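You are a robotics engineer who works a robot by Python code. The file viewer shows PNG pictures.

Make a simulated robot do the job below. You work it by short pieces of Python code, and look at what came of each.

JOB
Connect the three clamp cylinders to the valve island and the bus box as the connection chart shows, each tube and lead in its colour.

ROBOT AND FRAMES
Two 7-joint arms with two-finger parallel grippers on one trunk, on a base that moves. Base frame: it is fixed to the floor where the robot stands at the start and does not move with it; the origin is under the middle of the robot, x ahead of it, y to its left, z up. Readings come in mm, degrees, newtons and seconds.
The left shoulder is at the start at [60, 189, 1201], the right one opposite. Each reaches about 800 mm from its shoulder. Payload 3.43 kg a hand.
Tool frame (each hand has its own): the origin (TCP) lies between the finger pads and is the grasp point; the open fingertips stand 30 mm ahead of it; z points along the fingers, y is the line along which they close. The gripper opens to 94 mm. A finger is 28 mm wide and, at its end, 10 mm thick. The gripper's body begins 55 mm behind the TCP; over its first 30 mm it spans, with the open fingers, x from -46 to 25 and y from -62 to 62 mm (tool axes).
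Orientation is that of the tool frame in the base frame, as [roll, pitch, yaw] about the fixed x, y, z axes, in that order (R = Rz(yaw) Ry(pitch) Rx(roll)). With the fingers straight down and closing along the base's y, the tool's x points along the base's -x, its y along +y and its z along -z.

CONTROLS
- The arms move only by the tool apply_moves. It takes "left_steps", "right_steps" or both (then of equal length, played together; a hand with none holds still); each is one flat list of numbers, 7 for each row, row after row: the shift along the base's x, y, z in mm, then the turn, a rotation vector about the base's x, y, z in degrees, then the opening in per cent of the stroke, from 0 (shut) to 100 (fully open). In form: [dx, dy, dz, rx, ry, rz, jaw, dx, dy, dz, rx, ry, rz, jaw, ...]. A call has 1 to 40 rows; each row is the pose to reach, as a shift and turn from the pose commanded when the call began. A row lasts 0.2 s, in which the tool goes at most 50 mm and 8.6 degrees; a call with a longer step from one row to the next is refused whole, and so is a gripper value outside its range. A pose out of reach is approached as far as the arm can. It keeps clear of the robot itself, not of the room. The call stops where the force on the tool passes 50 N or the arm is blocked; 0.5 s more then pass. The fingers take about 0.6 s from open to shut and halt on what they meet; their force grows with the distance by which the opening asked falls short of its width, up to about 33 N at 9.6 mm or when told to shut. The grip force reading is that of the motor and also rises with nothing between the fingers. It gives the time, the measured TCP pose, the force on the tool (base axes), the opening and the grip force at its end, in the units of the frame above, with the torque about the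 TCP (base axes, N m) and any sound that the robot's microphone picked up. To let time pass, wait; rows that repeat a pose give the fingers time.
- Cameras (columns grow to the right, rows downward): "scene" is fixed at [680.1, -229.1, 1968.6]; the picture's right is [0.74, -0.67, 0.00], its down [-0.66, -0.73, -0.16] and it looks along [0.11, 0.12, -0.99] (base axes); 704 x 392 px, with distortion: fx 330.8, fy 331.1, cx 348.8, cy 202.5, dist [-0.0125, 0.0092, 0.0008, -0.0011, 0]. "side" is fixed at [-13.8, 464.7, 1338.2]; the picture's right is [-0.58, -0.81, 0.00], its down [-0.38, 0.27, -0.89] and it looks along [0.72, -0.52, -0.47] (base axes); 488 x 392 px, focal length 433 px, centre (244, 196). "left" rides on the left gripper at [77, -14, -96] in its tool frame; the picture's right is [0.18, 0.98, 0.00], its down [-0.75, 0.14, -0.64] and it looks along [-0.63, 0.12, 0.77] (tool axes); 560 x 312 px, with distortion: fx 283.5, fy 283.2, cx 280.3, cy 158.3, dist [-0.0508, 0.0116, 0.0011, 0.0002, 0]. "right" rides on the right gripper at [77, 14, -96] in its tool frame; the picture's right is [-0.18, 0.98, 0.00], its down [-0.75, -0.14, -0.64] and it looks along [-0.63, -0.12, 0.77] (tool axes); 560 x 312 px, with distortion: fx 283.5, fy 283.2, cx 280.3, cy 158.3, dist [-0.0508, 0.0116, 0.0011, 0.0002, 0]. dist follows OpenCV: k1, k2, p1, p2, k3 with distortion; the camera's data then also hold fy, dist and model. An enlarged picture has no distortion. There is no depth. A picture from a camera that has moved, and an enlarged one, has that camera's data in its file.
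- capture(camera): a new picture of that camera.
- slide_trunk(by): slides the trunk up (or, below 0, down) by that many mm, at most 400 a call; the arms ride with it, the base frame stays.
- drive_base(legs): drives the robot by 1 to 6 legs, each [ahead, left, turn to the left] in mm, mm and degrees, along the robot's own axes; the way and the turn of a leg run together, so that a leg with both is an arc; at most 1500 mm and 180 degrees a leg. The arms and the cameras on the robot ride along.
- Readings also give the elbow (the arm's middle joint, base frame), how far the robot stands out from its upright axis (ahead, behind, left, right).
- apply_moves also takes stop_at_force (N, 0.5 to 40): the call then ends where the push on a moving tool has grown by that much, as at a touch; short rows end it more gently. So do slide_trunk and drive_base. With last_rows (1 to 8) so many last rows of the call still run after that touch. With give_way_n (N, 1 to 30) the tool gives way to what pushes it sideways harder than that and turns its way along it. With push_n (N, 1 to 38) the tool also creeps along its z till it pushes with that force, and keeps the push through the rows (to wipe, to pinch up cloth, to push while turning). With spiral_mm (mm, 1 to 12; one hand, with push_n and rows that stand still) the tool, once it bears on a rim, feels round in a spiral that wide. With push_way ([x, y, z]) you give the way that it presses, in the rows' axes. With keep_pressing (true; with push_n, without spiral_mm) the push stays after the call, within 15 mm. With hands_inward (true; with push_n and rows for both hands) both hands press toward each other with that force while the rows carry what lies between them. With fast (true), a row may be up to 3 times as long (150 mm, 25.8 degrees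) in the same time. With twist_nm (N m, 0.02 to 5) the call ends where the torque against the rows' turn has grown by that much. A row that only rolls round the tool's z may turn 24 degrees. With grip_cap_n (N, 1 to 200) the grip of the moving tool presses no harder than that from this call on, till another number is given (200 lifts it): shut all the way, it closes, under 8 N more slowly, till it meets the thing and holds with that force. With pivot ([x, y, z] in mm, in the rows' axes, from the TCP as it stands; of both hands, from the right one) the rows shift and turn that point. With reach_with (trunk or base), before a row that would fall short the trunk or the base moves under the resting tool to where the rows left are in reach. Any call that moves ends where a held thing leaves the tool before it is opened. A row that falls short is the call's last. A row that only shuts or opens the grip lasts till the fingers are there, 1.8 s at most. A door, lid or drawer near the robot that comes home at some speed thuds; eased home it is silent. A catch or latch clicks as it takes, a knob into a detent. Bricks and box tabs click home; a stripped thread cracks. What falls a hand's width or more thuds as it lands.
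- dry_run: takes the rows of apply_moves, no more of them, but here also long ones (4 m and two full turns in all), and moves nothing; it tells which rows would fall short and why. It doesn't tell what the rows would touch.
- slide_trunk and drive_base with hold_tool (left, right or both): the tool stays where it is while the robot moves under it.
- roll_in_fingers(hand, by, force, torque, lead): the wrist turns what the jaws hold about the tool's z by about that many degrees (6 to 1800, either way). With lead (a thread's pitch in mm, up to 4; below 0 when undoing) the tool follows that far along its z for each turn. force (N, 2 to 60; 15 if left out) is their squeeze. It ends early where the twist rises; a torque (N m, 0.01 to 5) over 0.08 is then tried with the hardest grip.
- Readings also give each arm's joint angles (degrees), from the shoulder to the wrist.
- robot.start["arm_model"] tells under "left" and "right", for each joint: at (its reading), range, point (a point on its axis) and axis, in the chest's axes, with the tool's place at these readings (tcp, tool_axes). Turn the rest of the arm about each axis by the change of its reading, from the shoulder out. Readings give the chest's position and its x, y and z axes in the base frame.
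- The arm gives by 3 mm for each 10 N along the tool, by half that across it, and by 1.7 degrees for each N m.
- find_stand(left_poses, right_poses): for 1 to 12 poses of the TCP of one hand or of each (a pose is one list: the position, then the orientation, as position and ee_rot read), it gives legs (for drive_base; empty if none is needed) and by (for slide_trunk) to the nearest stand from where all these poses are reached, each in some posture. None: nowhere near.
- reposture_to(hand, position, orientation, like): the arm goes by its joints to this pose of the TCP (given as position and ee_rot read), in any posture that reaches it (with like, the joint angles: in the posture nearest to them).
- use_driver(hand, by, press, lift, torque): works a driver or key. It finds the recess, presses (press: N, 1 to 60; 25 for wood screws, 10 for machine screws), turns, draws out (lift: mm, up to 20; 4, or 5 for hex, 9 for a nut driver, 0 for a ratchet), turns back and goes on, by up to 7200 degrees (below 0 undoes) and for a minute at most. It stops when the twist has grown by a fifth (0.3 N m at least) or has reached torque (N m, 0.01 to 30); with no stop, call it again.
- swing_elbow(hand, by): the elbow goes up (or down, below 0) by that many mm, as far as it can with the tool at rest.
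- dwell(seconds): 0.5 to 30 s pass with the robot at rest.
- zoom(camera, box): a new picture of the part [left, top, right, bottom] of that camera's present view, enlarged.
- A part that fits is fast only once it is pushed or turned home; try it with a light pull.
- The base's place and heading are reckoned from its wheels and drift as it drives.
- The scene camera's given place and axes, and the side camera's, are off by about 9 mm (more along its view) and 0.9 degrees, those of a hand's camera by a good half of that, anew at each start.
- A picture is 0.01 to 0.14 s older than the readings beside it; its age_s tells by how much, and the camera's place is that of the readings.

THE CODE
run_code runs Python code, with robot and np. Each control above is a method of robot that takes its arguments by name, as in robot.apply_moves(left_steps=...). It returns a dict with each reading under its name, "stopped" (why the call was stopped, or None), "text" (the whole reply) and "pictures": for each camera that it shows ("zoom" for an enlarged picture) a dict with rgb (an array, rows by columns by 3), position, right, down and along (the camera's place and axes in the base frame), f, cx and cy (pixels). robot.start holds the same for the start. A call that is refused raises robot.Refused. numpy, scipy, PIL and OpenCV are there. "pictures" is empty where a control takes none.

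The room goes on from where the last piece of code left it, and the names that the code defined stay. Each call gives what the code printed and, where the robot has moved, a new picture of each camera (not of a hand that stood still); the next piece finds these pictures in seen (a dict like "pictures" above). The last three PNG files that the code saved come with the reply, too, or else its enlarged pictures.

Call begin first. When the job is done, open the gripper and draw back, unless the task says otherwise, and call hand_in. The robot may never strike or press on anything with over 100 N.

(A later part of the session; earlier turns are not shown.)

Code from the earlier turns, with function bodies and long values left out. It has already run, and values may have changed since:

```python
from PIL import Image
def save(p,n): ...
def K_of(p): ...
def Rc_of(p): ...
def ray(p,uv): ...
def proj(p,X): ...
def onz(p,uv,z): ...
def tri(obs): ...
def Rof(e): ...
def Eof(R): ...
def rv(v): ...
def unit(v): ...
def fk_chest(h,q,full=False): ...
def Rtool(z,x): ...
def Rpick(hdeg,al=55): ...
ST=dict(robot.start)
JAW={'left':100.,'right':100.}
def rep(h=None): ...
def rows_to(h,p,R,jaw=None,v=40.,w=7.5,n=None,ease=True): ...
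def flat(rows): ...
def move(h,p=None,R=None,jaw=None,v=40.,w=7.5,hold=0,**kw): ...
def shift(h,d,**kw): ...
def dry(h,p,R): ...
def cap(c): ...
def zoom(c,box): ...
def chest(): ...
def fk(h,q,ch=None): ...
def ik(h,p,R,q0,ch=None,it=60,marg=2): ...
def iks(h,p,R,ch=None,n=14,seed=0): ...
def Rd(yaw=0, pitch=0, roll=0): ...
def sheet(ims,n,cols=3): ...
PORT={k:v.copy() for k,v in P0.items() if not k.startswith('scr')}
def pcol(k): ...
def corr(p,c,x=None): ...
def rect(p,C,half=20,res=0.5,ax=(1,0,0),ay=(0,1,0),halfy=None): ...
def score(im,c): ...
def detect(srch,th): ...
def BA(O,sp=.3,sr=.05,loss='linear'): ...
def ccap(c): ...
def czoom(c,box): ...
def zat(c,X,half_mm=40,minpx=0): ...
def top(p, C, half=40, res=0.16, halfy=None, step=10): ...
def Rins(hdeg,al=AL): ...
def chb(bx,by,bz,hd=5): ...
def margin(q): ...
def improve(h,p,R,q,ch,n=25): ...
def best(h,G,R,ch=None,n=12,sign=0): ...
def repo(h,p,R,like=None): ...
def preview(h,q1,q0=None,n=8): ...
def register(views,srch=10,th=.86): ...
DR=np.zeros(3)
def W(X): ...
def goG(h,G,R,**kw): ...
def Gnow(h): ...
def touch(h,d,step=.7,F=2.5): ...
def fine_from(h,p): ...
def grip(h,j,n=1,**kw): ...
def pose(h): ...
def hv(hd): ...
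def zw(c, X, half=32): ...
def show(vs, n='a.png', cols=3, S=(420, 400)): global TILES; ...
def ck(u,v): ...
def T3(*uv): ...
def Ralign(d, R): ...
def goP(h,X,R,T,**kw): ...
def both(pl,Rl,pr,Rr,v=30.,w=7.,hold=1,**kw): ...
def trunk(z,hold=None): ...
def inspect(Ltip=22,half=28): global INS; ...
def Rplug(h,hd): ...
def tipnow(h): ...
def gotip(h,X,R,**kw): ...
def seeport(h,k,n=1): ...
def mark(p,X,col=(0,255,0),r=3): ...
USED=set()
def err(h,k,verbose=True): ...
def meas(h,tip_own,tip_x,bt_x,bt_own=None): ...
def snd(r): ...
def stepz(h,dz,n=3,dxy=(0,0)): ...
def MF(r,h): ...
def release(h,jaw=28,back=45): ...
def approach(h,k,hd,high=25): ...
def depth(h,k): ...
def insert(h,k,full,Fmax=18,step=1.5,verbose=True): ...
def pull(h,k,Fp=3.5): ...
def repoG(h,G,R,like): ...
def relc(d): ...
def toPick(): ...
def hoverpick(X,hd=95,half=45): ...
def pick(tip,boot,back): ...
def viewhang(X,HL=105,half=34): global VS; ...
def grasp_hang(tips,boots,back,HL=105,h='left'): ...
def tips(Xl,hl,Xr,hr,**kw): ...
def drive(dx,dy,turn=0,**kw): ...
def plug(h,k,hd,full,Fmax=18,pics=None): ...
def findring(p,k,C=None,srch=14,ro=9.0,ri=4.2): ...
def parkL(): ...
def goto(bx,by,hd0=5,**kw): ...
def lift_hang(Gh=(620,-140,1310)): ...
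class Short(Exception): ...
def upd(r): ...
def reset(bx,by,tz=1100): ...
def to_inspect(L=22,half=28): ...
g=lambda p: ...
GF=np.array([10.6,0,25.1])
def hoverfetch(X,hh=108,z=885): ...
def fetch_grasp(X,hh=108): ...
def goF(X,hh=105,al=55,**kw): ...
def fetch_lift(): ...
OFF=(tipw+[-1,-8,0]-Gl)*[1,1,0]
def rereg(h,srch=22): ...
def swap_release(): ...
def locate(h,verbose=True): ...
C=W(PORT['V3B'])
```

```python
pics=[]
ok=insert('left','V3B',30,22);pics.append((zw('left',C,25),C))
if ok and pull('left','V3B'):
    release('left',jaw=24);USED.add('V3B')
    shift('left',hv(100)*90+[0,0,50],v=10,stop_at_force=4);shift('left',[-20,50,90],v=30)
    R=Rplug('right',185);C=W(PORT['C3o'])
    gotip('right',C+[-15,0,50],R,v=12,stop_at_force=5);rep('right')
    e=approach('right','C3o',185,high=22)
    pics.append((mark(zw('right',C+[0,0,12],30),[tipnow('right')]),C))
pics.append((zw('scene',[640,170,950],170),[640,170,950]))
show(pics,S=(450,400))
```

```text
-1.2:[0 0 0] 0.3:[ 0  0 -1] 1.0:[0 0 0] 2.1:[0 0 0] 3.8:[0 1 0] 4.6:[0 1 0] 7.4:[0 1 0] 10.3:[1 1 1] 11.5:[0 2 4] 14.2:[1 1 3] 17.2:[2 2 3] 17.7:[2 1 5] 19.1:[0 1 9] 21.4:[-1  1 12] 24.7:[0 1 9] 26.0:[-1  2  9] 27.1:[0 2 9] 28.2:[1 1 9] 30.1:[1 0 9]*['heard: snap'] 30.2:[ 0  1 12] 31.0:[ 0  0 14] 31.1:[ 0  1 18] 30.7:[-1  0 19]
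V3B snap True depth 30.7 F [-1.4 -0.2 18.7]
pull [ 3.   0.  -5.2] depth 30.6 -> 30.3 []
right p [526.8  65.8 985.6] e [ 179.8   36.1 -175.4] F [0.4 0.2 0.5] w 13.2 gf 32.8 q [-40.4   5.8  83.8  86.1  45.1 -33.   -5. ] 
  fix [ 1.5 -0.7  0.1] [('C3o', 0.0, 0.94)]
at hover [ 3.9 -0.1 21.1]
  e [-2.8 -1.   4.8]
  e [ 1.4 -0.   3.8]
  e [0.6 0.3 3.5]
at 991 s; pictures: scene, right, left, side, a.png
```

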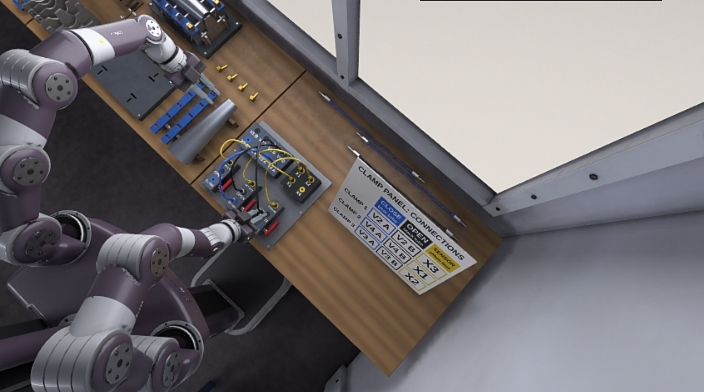

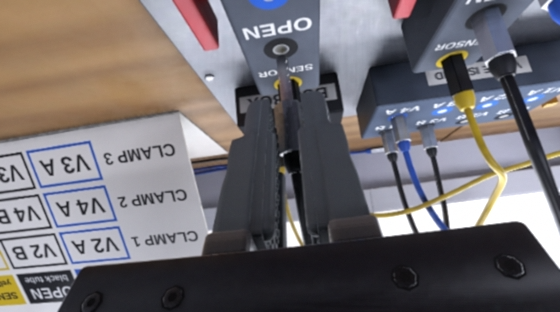

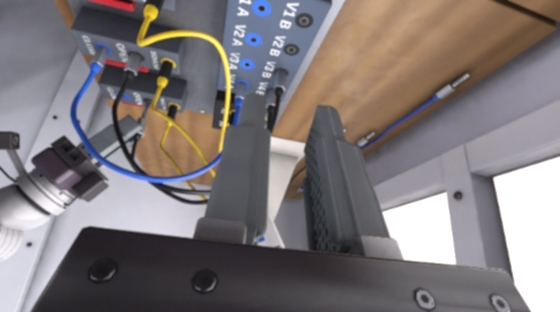

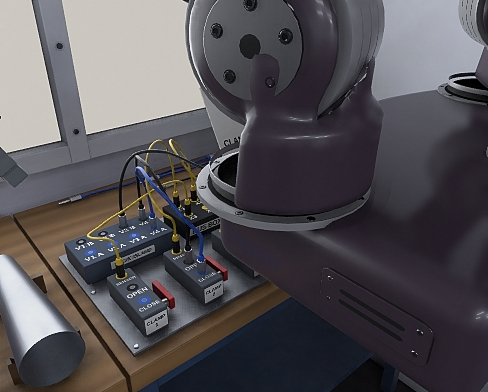

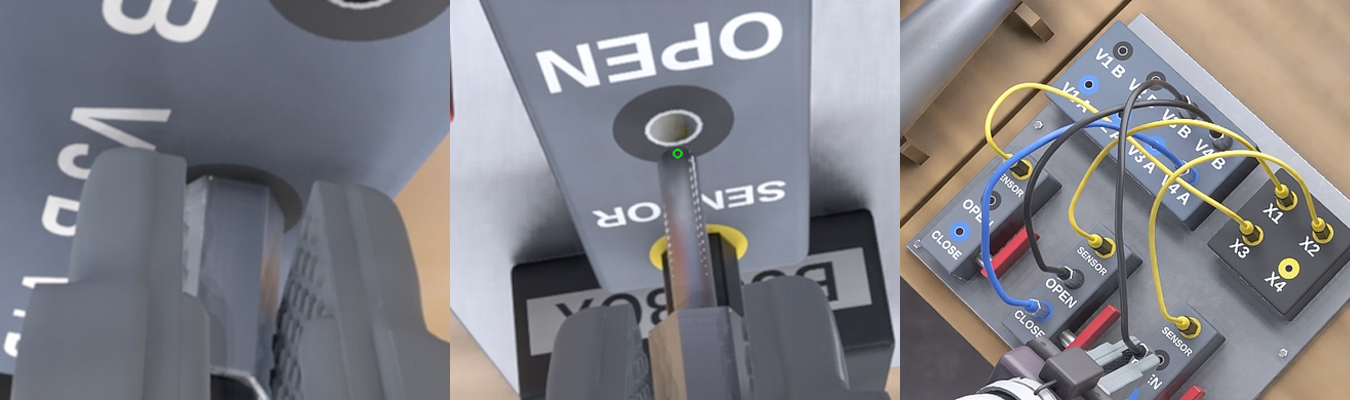

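```python
pics=[]
ok=insert('right','C3o',30,22);pics.append((zw('right',C,25),C))
if ok and pull('right','C3o'):
    release('right',jaw=26);USED.add('C3o');shift('right',hv(185)*15+[0,0,40],v=25)
    def to_fetch():
        trunk(1400)
        if Gnow('right')[2]<1120: shift('right',[0,0,1120-Gnow('right')[2]],v=30)
        goG('right',relc([390,-110,-230]),Rins(178),v=35);goG('right',relc([400,-140,-70]),Rins(160),v=35,jaw=50)
        if Gnow('left')[2]<1150: shift('left',[0,0,1160-Gnow('left')[2]],v=35)
        goG('left',relc([430,330,-60]),Rins(125),v=35)
        goto(100,200,5);drive(0,0,-90);goto(205,300,-85);goto(220,315,-85)
        R=Rins(108,55);G=np.array([890,280,1250.]);repoG('left',G,R,[102.8,31.2,21.4,80.6,-136.2,-55.5,61.8]);trunk(1215);rep()
    to_fetch()
    goF([975,275,885],120,v=20,hold=2,jaw=42);rep('left')
    X=np.array([1000,255,826.3]);b=zat('left',X,45);Image.fromarray(top(b,X,55,res=.14,halfy=50)).save('b.png')
show(pics,S=(450,400))
```

```text
-3.1:[1 0 0] -1.6:[0 0 0] -0.1:[0 0 0] 1.6:[0 0 0] 3.5:[0 0 0] 4.8:[2 0 1] 6.8:[1 0 0] 8.7:[1 1 0] 11.4:[2 1 2] 13.3:[1 1 4] 16.7:[1 0 3] 18.0:[2 1 4] 19.4:[1 0 8] 20.0:[ 1 -1 13] 24.0:[ 1 -1  9] 25.2:[ 1 -1  9] 26.4:[ 1 -1  9] 28.8:[ 0 -1  9] 29.0:[ 3 -2 10]*['heard: snap'] 30.6:[ 2 -2 10] 30.9:[ 1 -3 17] 31.5:[ 0 -3 19]
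C3o snap True depth 31.5 F [ 0.4 -3.1 19.3]
pull [ 0.6  1.  -4. ] depth 31.5 -> 31.1 []
base [95.4, 204.8, 4.9] None
base [93.5, 201.5, -85.2] None
base [211.2, 298.7, -84.9] None
base [219.2, 315.7, -84.8] None
left p [ 881.2  301.5 1083.2] e [-179.9   35.   107.8] F [-0.2  0.1  0. ] w 22.4 gf 0.1 q [ 103.    33.2   20.8   79.4 -136.1  -55.8   61.4] 
right p [ 123.   -74.7 1166.9] e [-179.7   30.2   69.4] F [ 0.1  0.4 -1.1] w 46.8 gf 0.1 q [-24.3   5.9  -4.9 139.9 127.4 -29.  -85.5] 
left p [973.5 279.6 910.5] e [-179.9   34.9  119.9] F [ 0.4 -1.   0.3] w 39.5 gf 0.1 q [  97.2   67.3   16.8   54.2 -127.4  -43.3   67.7]
at 1039 s; pictures: scene, right, left, side, b.png, a.png
```

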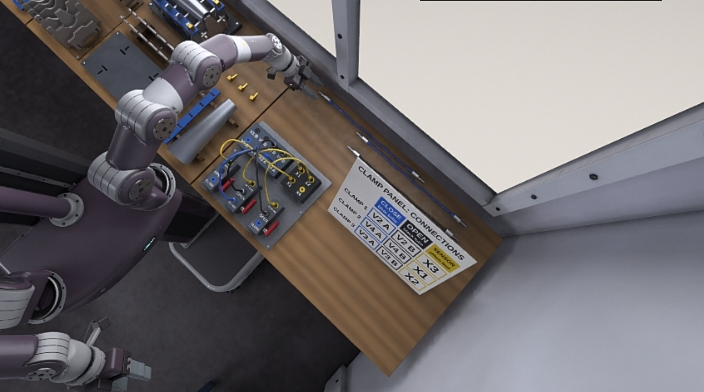

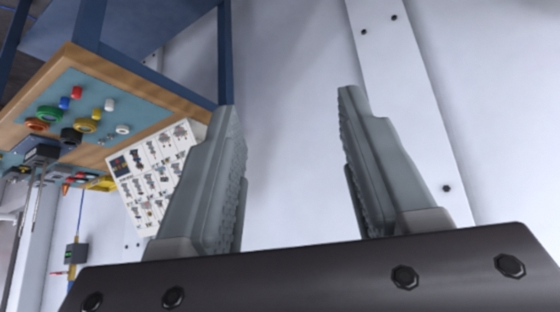

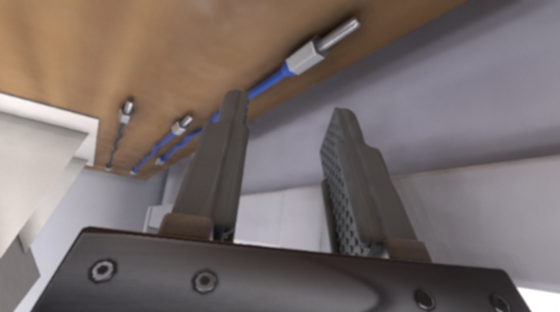

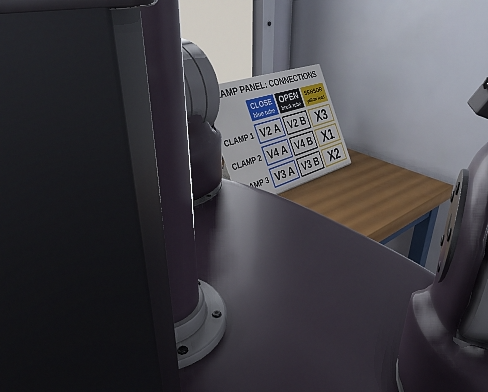

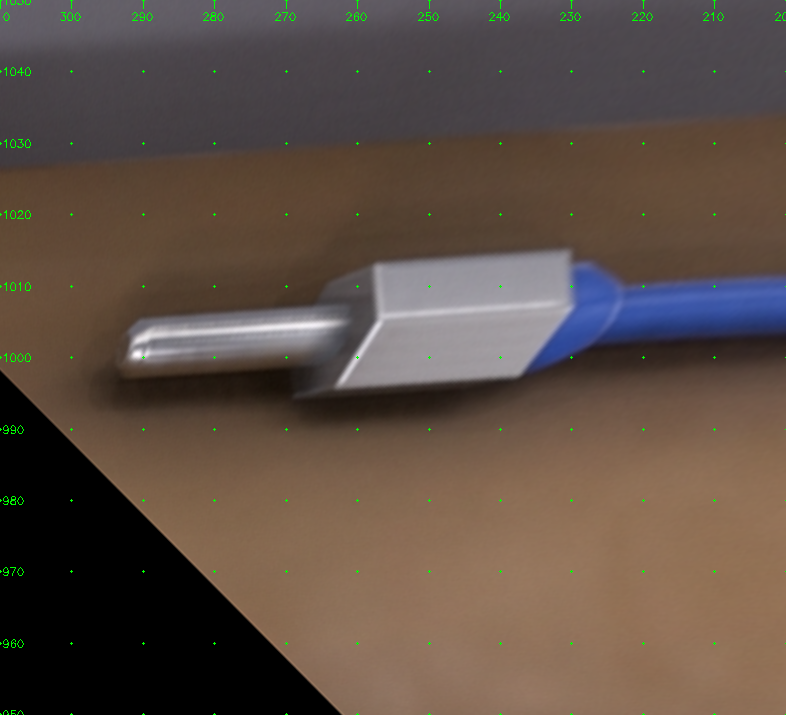

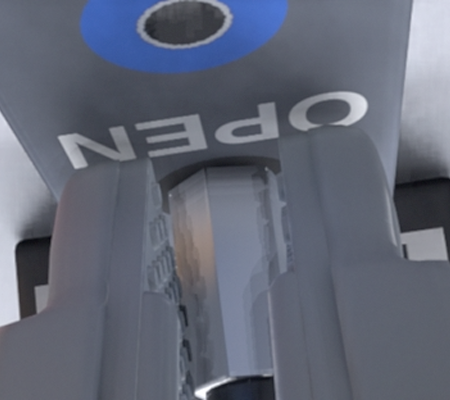

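```python
def fetch_grasp(X,hh=108,jaw=None):
    R=Rins(hh,55);G=np.array([X[0],X[1],826.])
    goP('left',G+[0,0,45],R,GF,v=15,hold=2,jaw=jaw)
    goP('left',G+[0,0,6],R,GF,v=5,hold=1,stop_at_force=3)
    r=touch('left',[0,0,-11]);p,Rn=pose('left');print('touch',bool(r['stopped']),p+Rn@GF)
    shift('left',[0,0,1.]);v0=zw('left',G,60)
    j=JAW['left'];rows=[[0]*6+[x] for x in list(np.arange(j-5,14,-5))+[0,0]]
    upd(robot.apply_moves(left_steps=flat(rows)));JAW['left']=0;rep('left')
    shift('left',[0,0,30],v=10);p,Rn=pose('left');G2=p+Rn@GF;print('width',ST['left_gripper_width'])
    show([(v0,G),(zw('left',G2,30),G2),(zw('scene',G2,60),G2)],S=(480,340))
    return ST['left_gripper_width']>8
fetch_grasp((974,246),108,90)
```

```text
touch True [974.  246.1 826.4]
left p [972.9 251.3 853.7] e [179.8  34.5 107.7] F [-0.2 -0.3  0.2] w 13.6 gf 33.1 q [  94.6   83.6    9.9   40.8 -133.4  -50.5   65.9] 
width 13.6
at 1051 s; pictures: scene, left, side, a.png
```

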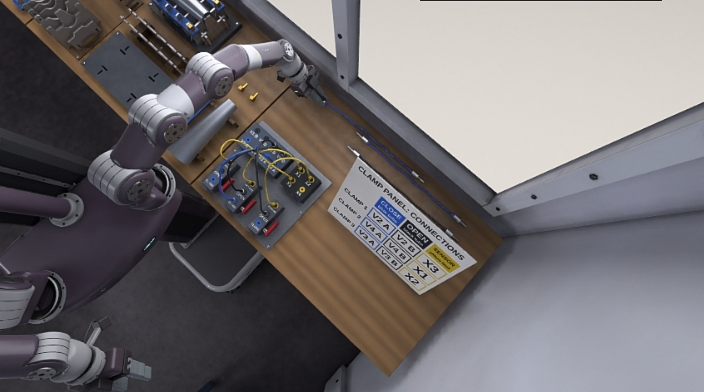

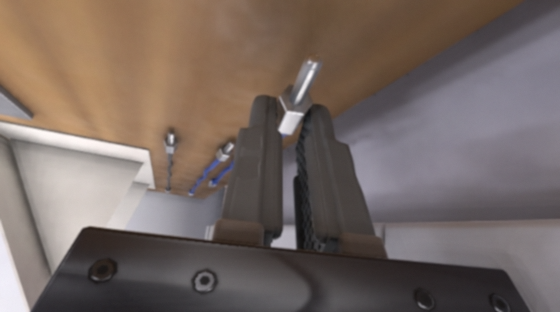

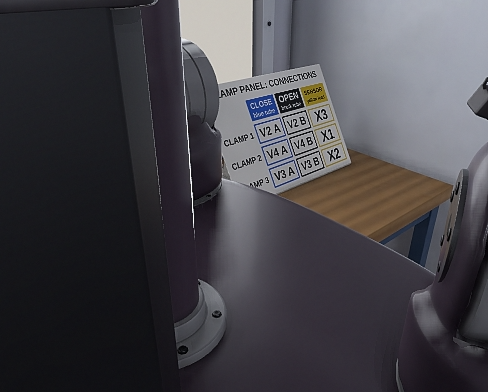

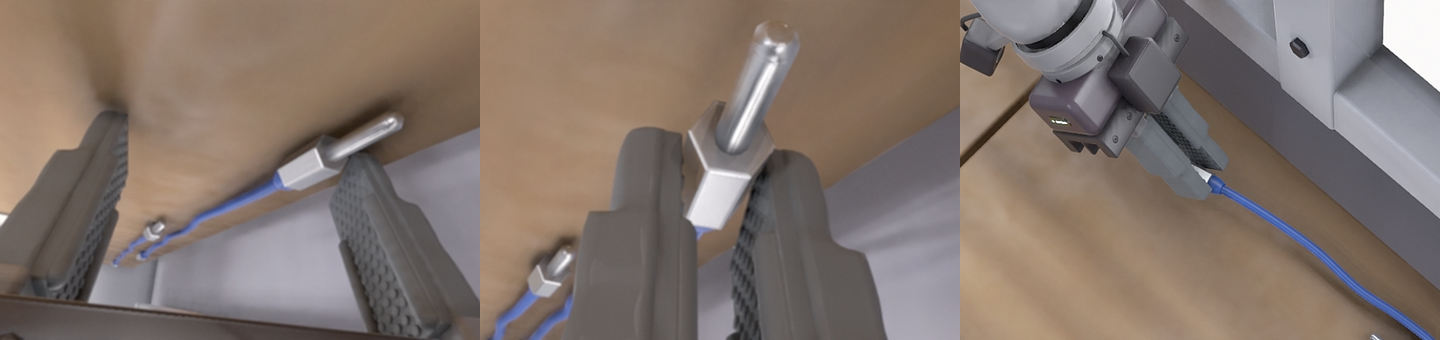

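```python
def transfer():
    goF(np.array([850,0,1320])-OFF,100,v=8)
    drive(0,-120,hold_tool='left')
    goF(np.array([725,-15,1320])-OFF,100,v=6)
    goto(110,120,-85,hold_tool='left');drive(0,0,45,hold_tool='left')
    goto(120,-45,ST['robot x, y, heading'][2],hold_tool='left')
    drive(0,0,5-ST['robot x, y, heading'][2],hold_tool='left');goto(175,-45,5,hold_tool='left')
    goG('right',[545,-130,1150],Rins(178),v=30)
    goG('right',[500,-40,1020],Rins(185,65),v=30,hold=1,jaw=50)
    rereg2('right')
    goG('right',[550,-130,963],Rins(185),v=30)
    goF(np.array([655,-120,1330])-OFF,100,v=6);rep();upd(robot.dwell(seconds=12))
    X=np.array([655,-124,955.]);vs=zw('side',X,55)
    goG('right',X+70*hv(185)+[0,0,8],Rins(185),v=15,hold=2)
    show([(zw('right',X,55),X),(vs,X),(zw('scene',X,55),X)],S=(400,440))
def rereg2(h,srch=20):
    B=[]
    for k in PORT:
        if k in USED or pcol(k)=='k': continue
        p=ccap(h);uv=proj(p,W(PORT[k]))[0]
        if not(5<uv[0]<555 and 5<uv[1]<230): continue
        f=findring(zat(h,W(PORT[k]),50),k,C=W(PORT[k]),srch=srch)
        if f and f[2]>.88: B.append(f[0]-W(PORT[k]));print(k,B[-1],round(f[2],2))
    if B: DR[:2]+=np.median(B,0)[:2]
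    print('DR',DR)
goF([955,290,920],108,v=12);goF([940,290,1020],105,v=15)
trunk(1400);goF([930,220,1310],102,v=12);goF([860,150,1315],100,v=10);upd(robot.dwell(seconds=3))
transfer()
```

```text
base [95.8, 302.3, -85.2] None
base [113.6, 117.0, -85.1] None
base [111.8, 118.5, -40.7] None
base [121.9, -46.9, -40.1] None
base [119.3, -44.2, 5.2] None
base [180.0, -46.9, 5.1] None
V3A [ 0.4 -4.4  0. ] 0.92
DR [-4.1 -7.7  0. ]
left p [ 636.3   -5.5 1356.4] e [179.8  35.  100.3] F [ 0.1  0.8 -1.5] w 13.6 gf 32.6 q [ -10.2   23.4   -0.1  104.4 -135.2  -51.3   76.9] 
right p [ 528.5 -133.   979.5] e [ 179.7   29.9 -175.1] F [-0.3  0.1 -0.2] w 46.8 gf 0.1 q [-21.8  35.6  74.1  85.4  14.9 -44.4   8.2]
at 1127 s; pictures: scene, right, left, side, a.png
```

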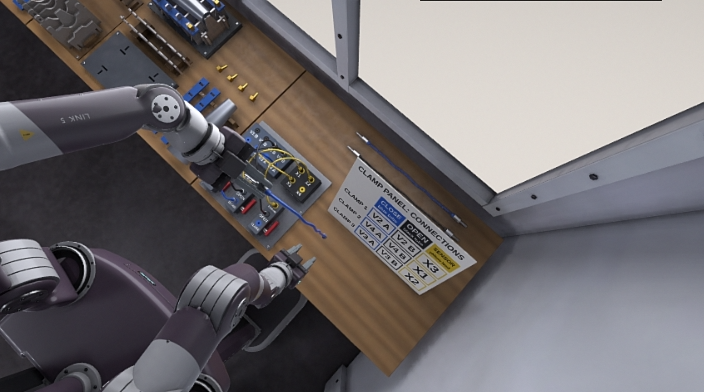

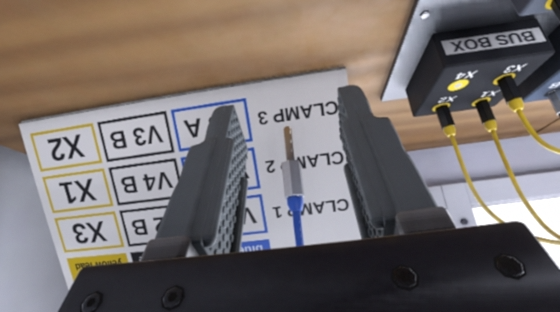

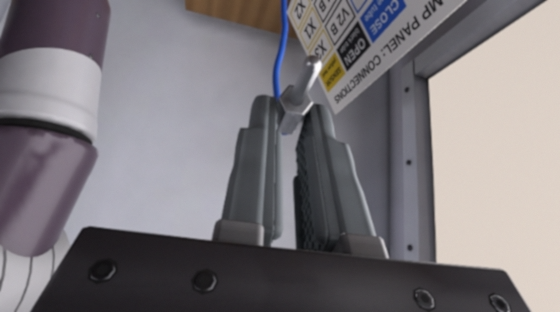

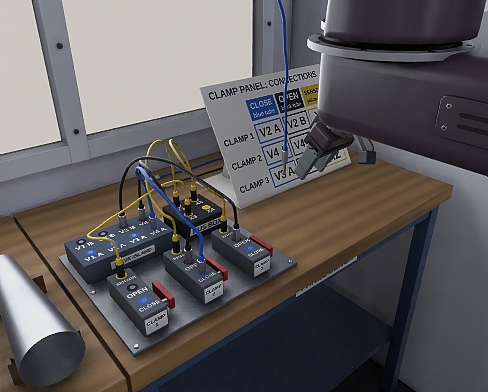

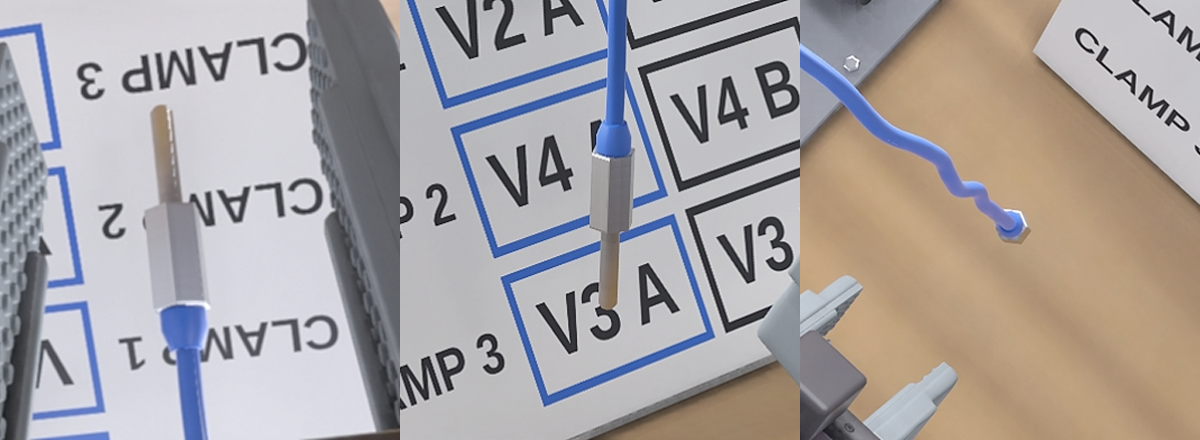

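```python
def refine_tiles(h,keys=('X4',)):
    old=DR.copy();B=[]
    for k in keys:
        f=findring(zat(h,W(PORT[k]),40),k,C=W(PORT[k]),srch=14)
        if f and f[2]>.86: B.append(f[0]-W(PORT[k]));print(k,B[-1],round(f[2],2))
    if B:
        d=np.mean(B,0);DR[:2]+=d[:2]
        for t in TILES[1:]: t[0]['position']=t[0]['position']+d
    print('DR',DR)
refine_tiles('right')
if grasp_hang([(160,106),(608,309)],[(187,347),(615,123),(1009,220)],40.5,HL=185,h='right'): swap_release()
```

```text
X4 [-1.7 -1.1  0. ] 0.92
DR [-5.8 -8.8  0. ]
[ 654.2 -131.   921.9] [0.3, 0.3] [ 656.1 -131.2  986.8] [0.5, 0.7, 0.5] len 65.0 d [  -3.     0.3 -100. ]
miss [-0.3  0.8 -0.3]
right p [ 641.1 -131.7  988.6] e [ 179.6   28.1 -175.5] F [0.2 0.  0.5] w 11.7 gf 32.9 q [-12.4  41.4  60.3  75.1  13.4 -25.   -0.8] 
left p [ 712.5  -51.8 1112.6] e [-179.9   35.2  100.1] F [-0.3  0.6  0.2] w 13.6 gf 33.2 q [ -14.8   60.7    8.4   77.6 -117.7  -37.8   57.5] 
right p [ 592.8 -144.5 1338.2] e [-179.7   29.9  160.5] F [-0.3 -0.5 -0.6] w 11.6 gf 33.1 q [-21.8   9.7  -7.7 137.4 129.7 -28.3 -91.1] 
base [177.2, -99.5, 4.8] None
at 1155 s; pictures: scene, right, left, side, a.png
```

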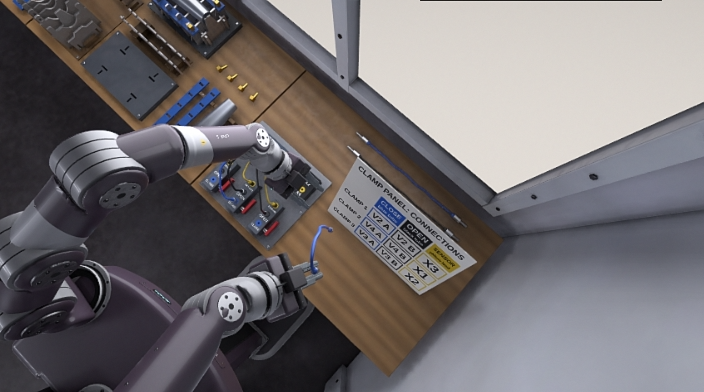

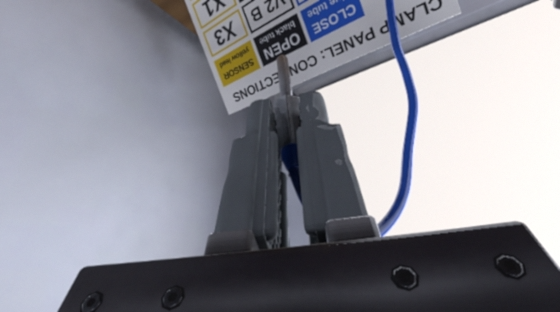

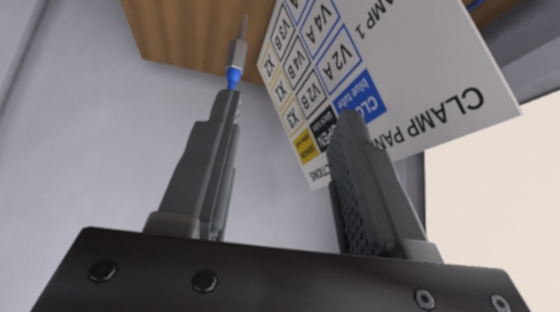

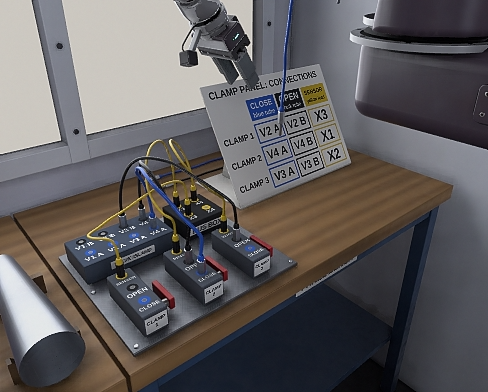

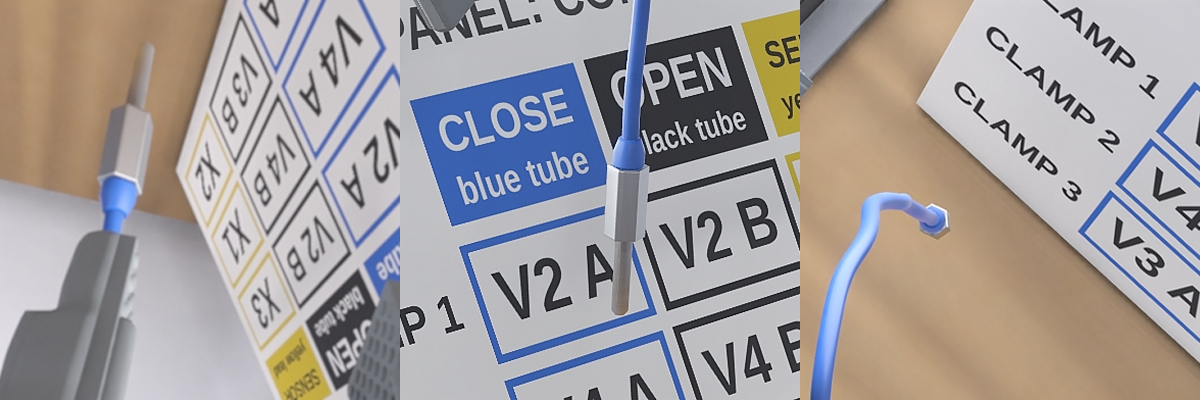

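```python
if grasp_hang([(149,44),(620,315)],[(116,213),(630,139),(929,217)],40.5): to_inspect(46,42)
```

```text
[ 683.4 -138.9 1000.3] [0.3, 0.3] [ 681.1 -137.9 1067.3] [1.2, 0.7, 0.9] len 67.0 d [  3.5  -1.5 -99.9]
miss [0.6 0.6 1.1]
left p [ 677.8 -121.9 1065.7] e [178.1  31.1 104.3] F [-0.3  0.7  0.2] w 11.6 gf 33.2 q [ -20.    58.5   16.1   81.8 -100.5  -26.2   45.9] 
left p [ 653.4  -76.8 1169.5] e [179.7  30.1 100. ] F [-0.1  0.1 -0.5] w 11.6 gf 33.0 q [ -14.2   47.     0.6  103.6 -119.6  -32.8   56.3] 
right p [ 544.  -206.9 1168.5] e [-179.8   30.2 -180. ] F [-0.3 -0.4 -0.1] w 11.6 gf 32.7 q [-18.   -1.2  51.1 124.4  27.9 -25.   -5.6]
at 1163 s; pictures: scene, right, left, side, a.png
```

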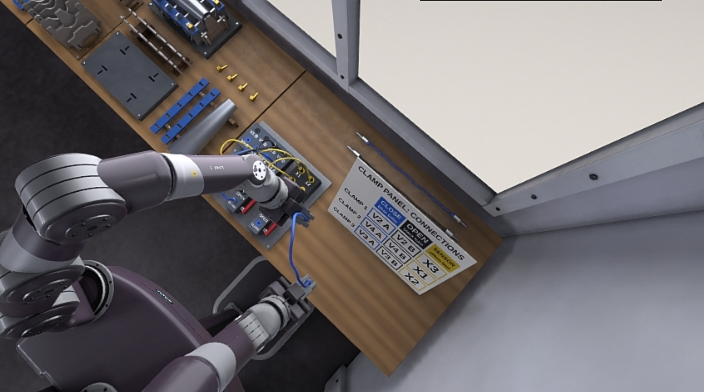

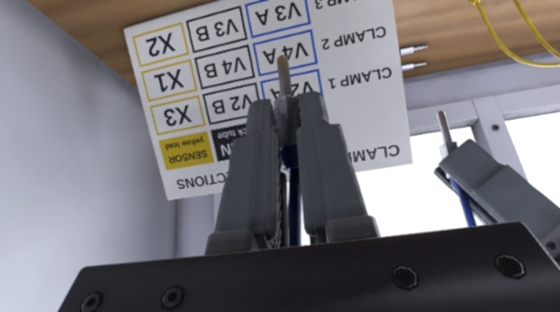

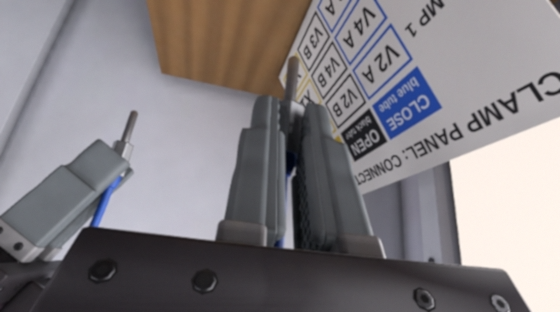

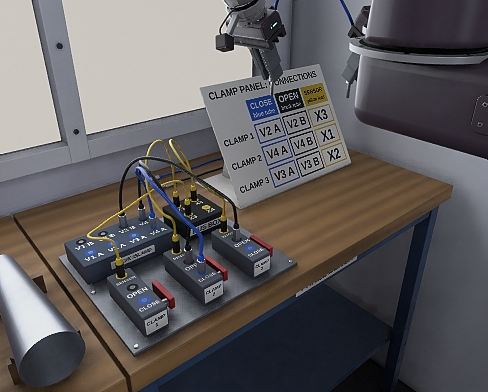

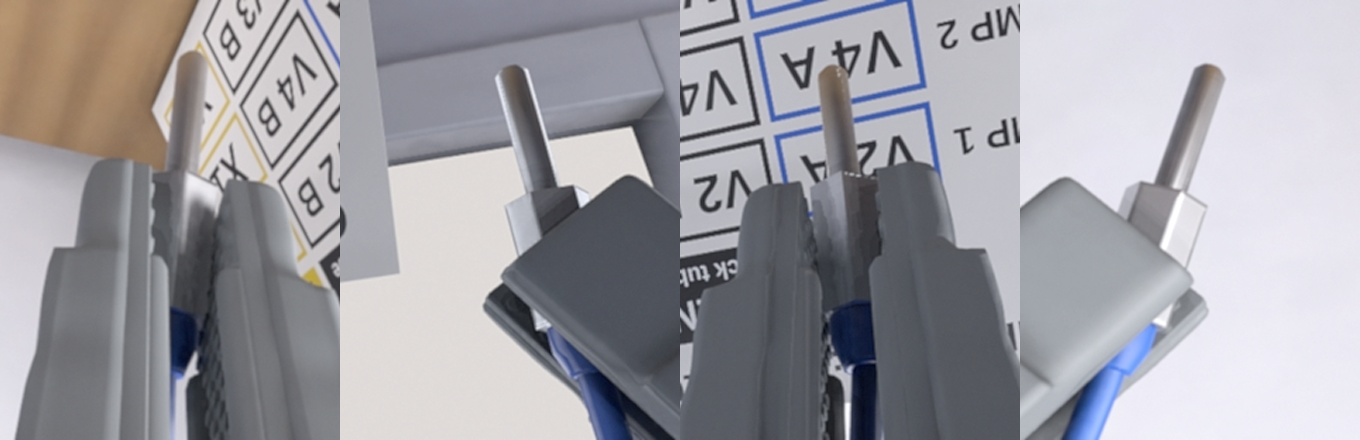

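```python
meas('left',(193,52),(509,66),(594,373));meas('right',(832,66),(1213,66),(1105,367))
goto(140,70)
tips([700,295,1110],100,[525,125,1110],185)
trunk(1290,'both')
tips([700,295,1000],100,[490,105,1030],185,v=20,stop_at_force=5)
tips([695,280,897],100,[485,95,985],185,v=15,stop_at_force=5);rep();rereg('left',14)
C=W(PORT['V3A'])
e=approach('left','V3A',100,high=20)
show([(zw('left',C,40),C),(zw('scene',[640,170,950],170),[640,170,950])],S=(500,400))
```

```text
left tip [22.3 -0.2 63.7] gap 0.3 tip on y=0 [22.   0.  63.6] boot on y=0 [-13.   0.   8.] len 65.7 angle from z 32.2
right tip [18.9 -0.  66.5] gap 0.4 tip on y=0 [19.2  0.  66.6] boot on y=0 [-11.8   0.    8.7] len 65.7 angle from z 28.2
base [138.5, 71.7, 4.8] None
left p [692.2 295.4 961.6] e [179.9  32.1 100.2] F [-0.5 -0.1 -0.6] w 11.6 gf 33.0 q [  11.1   73.8    5.5   63.7 -136.2  -49.8   51.4] 
right p [ 471.2   93.4 1052.2] e [ 179.9   27.9 -175. ] F [-0.5 -0.4  0.2] w 11.6 gf 32.8 q [-46.7   9.1  51.3 111.7  59.6 -23.1 -14.5] 
drift [('V2A', array([4. , 3.7])), ('V3A', array([3.9, 3.7]))]
[-1.9 -5.1  0. ]
  fix [ 0.3  0.6 -0.1] [('C3c', 0.3, 0.84), ('V3A', 0.0, 0.95)]
at hover [ 1.8  0.1 21.8]
  e [-0.5  0.1  2.9]
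at 1182 s; pictures: scene, right, left, side, a.png
```

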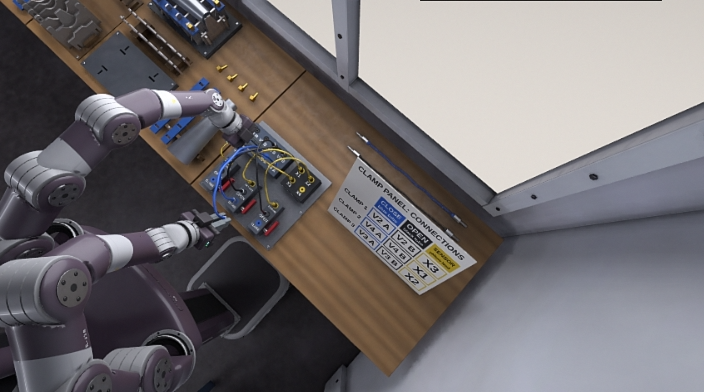

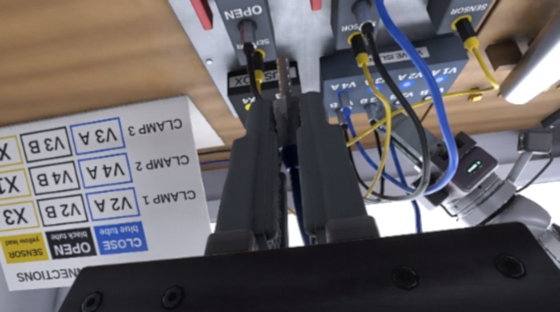

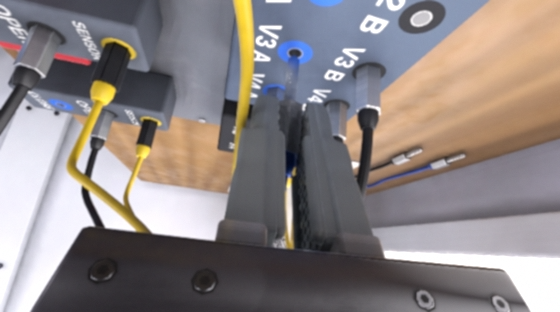

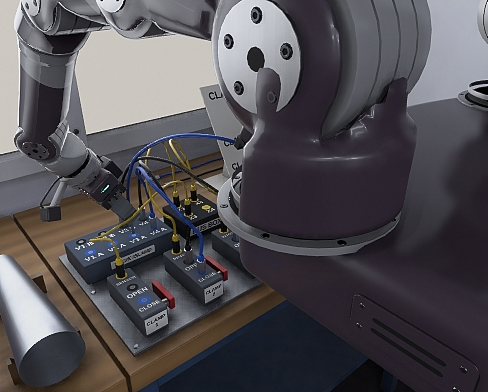

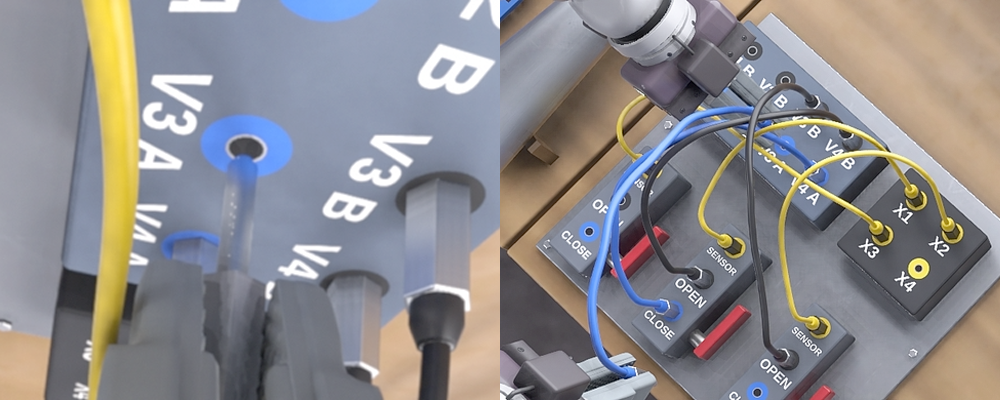

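```python
pics=[]
ok=insert('left','V3A',30,22);pics.append((zw('left',C,25),C))
if ok and pull('left','V3A'):
    release('left',jaw=24);USED.add('V3A')
    shift('left',hv(100)*90+[0,0,50],v=10,stop_at_force=4);shift('left',[-20,50,90],v=30)
    R=Rplug('right',185);C=W(PORT['C3c'])
    gotip('right',C+[-15,0,50],R,v=12,stop_at_force=5);rep('right')
    e=approach('right','C3c',185,high=22)
    pics.append((mark(zw('right',C+[0,0,12],30),[tipnow('right')]),C))
pics.append((zw('scene',[640,170,950],170),[640,170,950]))
show(pics,S=(450,400))
```

```text
-1.6:[0 0 0] 0.9:[ 0  0 -1] 1.7:[0 0 0] 3.7:[ 1 -1  1] 4.2:[ 1 -2  3] 6.3:[ 3 -4  0] 9.6:[ 2 -3  1] 12.0:[ 2 -2  2] 13.2:[ 1 -2  4] 16.2:[ 1 -2  2] 18.6:[ 1 -2  3] 20.4:[ 1 -2  6] 21.3:[-1 -1 10] 24.1:[-1  0  9] 26.2:[-1 -1  9] 26.5:[-1 -1  9] 28.0:[-1  0  9] 29.4:[-2 -1  9]*['heard: snap'] 31.3:[-2 -1 11] 31.4:[-1 -2 12] 31.4:[-1 -2 15] 31.4:[-1 -2 19]
V3A snap True depth 31.4 F [-0.7 -2.1 18.8]
pull [ 3.5 -0.6 -4. ] depth 31.4 -> 31.3 []
right p [496.7  61.3 987. ] e [-179.9   28.1 -175. ] F [0.4 0.1 0.3] w 11.6 gf 33.0 q [-37.5  14.2  66.6  97.2  39.8 -26.7  -2.7] 
  fix [ 2.3 -1.5  0.1] [('C3c', 0.0, 0.95)]
at hover [ 2.3 -1.3 21.8]
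  e [ 0.3 -1.   3.6]
  e [0.  0.1 3.9]
at 1218 s; pictures: scene, right, left, side, a.png
```

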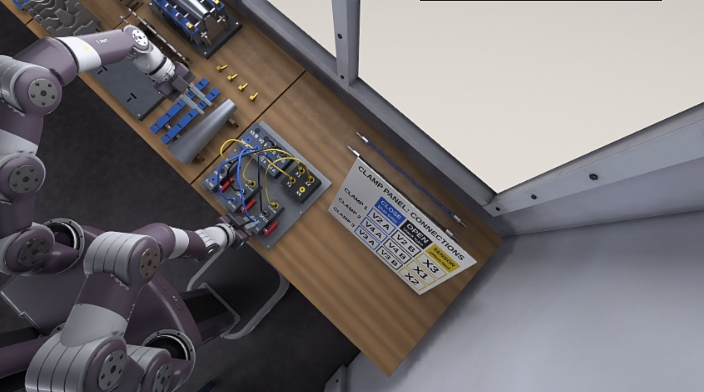

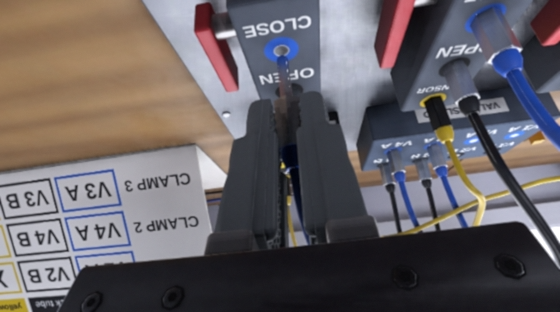

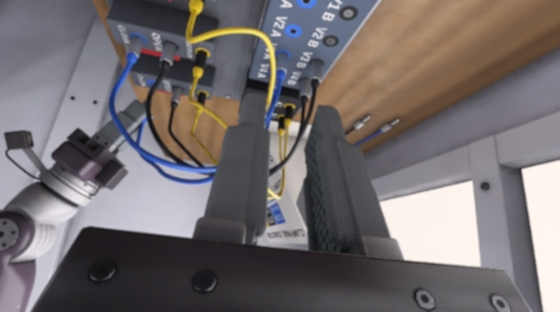

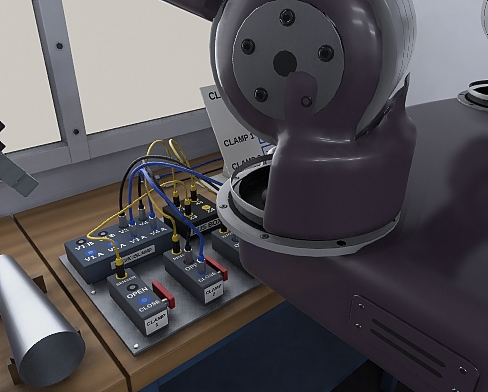

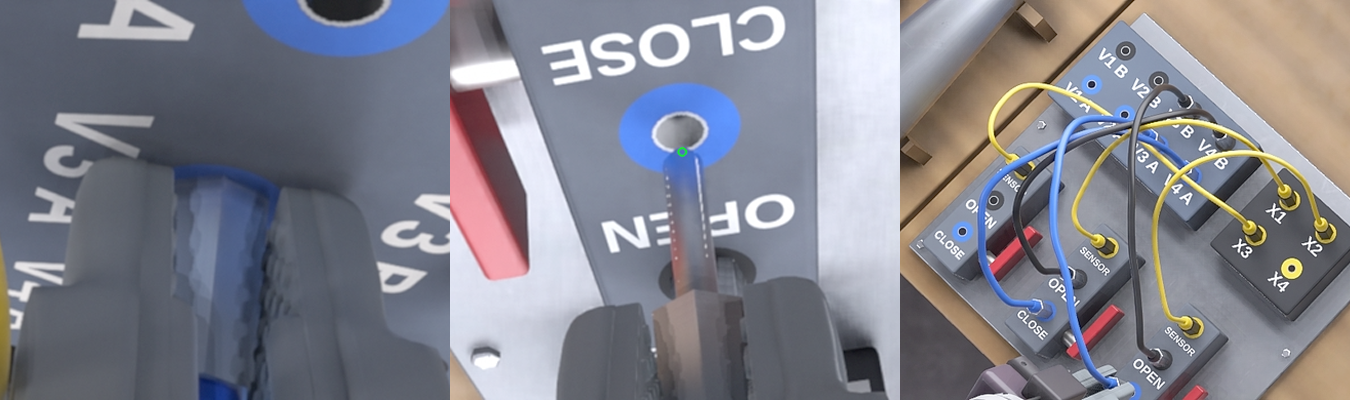

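```python
pics=[]
ok=insert('right','C3c',30,22);pics.append((zw('right',C,25),C))
if ok and pull('right','C3c'):
    release('right',jaw=26);USED.add('C3c');shift('right',hv(185)*15+[0,0,40],v=25)
    to_fetch()
    goF([925,200,950],105,v=25,jaw=42);goF([932,60,880],105,v=20,hold=2);rep('left')
    X=np.array([960,35,826.3]);b=zat('left',X,55);Image.fromarray(top(b,X,55,res=.14,halfy=55)).save('b.png')
show(pics,S=(450,400))
```

```text
-2.0:[0 0 0] -1.5:[0 0 0] -0.0:[1 1 0] 1.5:[0 1 1] 2.8:[0 0 1] 3.9:[-1 -1  1] 5.3:[-1 -1  1] 8.9:[ 0 -1  0] 11.3:[ 1 -2  3] 13.6:[ 0 -2  4] 15.3:[-1 -2  3] 17.7:[-1 -1  3] 19.1:[ 0 -1  7] 19.9:[-1 -2 11] 23.8:[-3 -1  9] 25.3:[-1 -1  9] 25.6:[ 0 -1  9] 27.2:[ 0 -1  9] 28.4:[ 0 -1  9] 30.1:[-1 -1  9]*['heard: snap'] 30.1:[ 0 -2 11] 31.1:[-1 -3 17] 30.1:[-2 -4 22]
C3c snap True depth 30.1 F [-1.6 -3.7 22. ]
pull [ 0.8  1.  -5.1] depth 30.1 -> 29.7 []
base [102.1, 199.2, 4.7] None
base [99.4, 199.5, -85.6] None
base [202.4, 301.0, -85.4] None
base [223.8, 314.6, -85.1] None
left p [ 884.3  303.6 1084.5] e [179.7  35.1 107.9] F [-0.3 -0.1  1. ] w 22.8 gf 0.2 q [ 103.3   34.4   16.4   83.9 -135.4  -54.7   59.8] 
right p [ 124.9  -76.  1168.5] e [-179.4   30.4   70.3] F [0.  0.2 0.6] w 46.8 gf 0.0 q [-23.5   7.4  -8.7 141.8 128.  -28.9 -87.4] 
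left p [928.5  64.9 905.4] e [-180.    34.9  105.1] F [ 0.4 -0.7  0.5] w 39.6 gf 0.1 q [  73.9   63.6   17.4   63.6 -117.8  -35.4   63.7]
at 1268 s; pictures: scene, right, left, side, b.png, a.png
```

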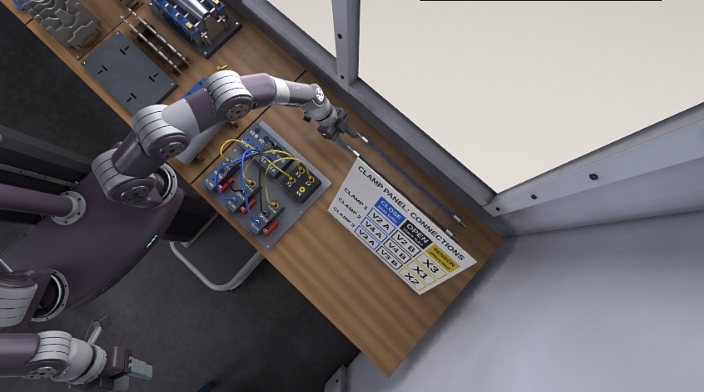

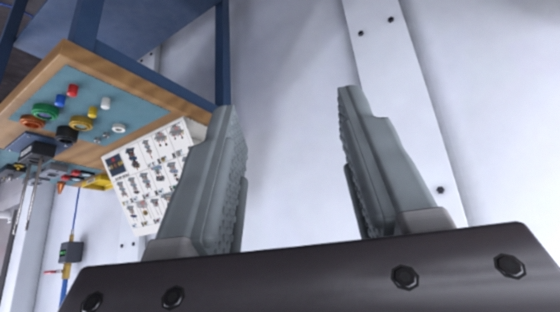

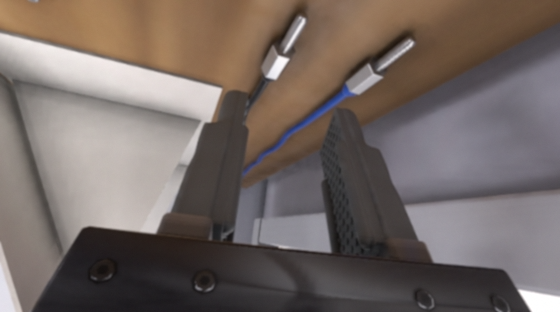

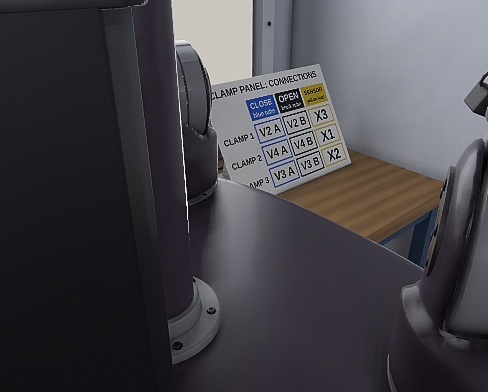

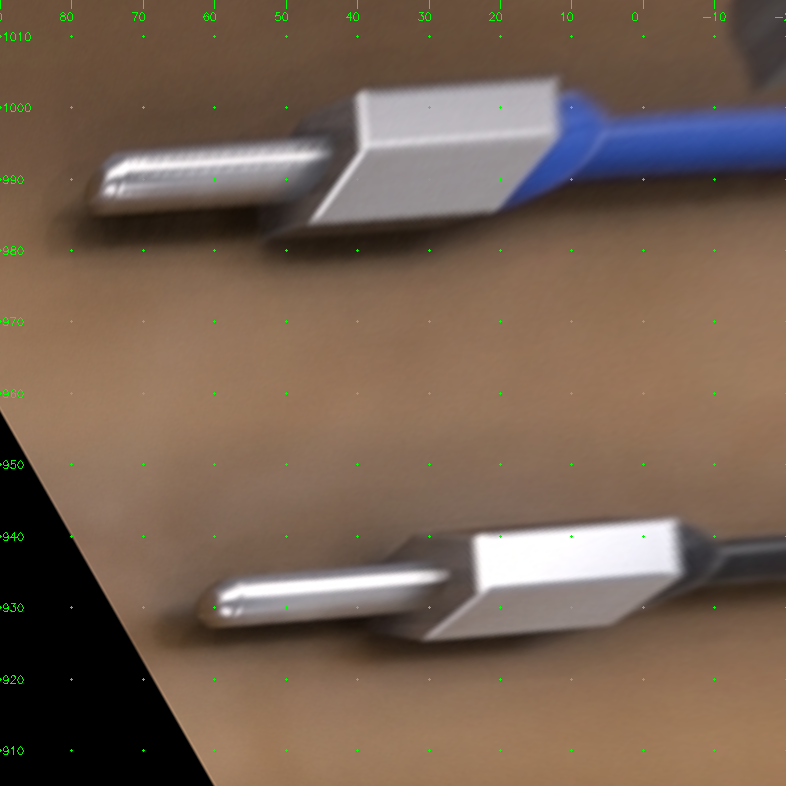

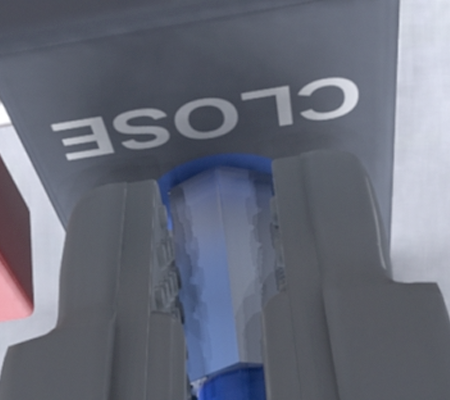

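```python
ok=fetch_grasp((933.5,19),105,42)
```

```text
touch True [934.5  18.4 826.1]
left p [932.5  23.8 853.3] e [179.8  35.  105. ] F [-0.3 -0.4 -0.4] w 13.6 gf 33.0 q [  69.3   75.9   13.7   53.8 -117.   -33.7   67.3] 
width 13.6
at 1279 s; pictures: scene, left, side, a.png
```

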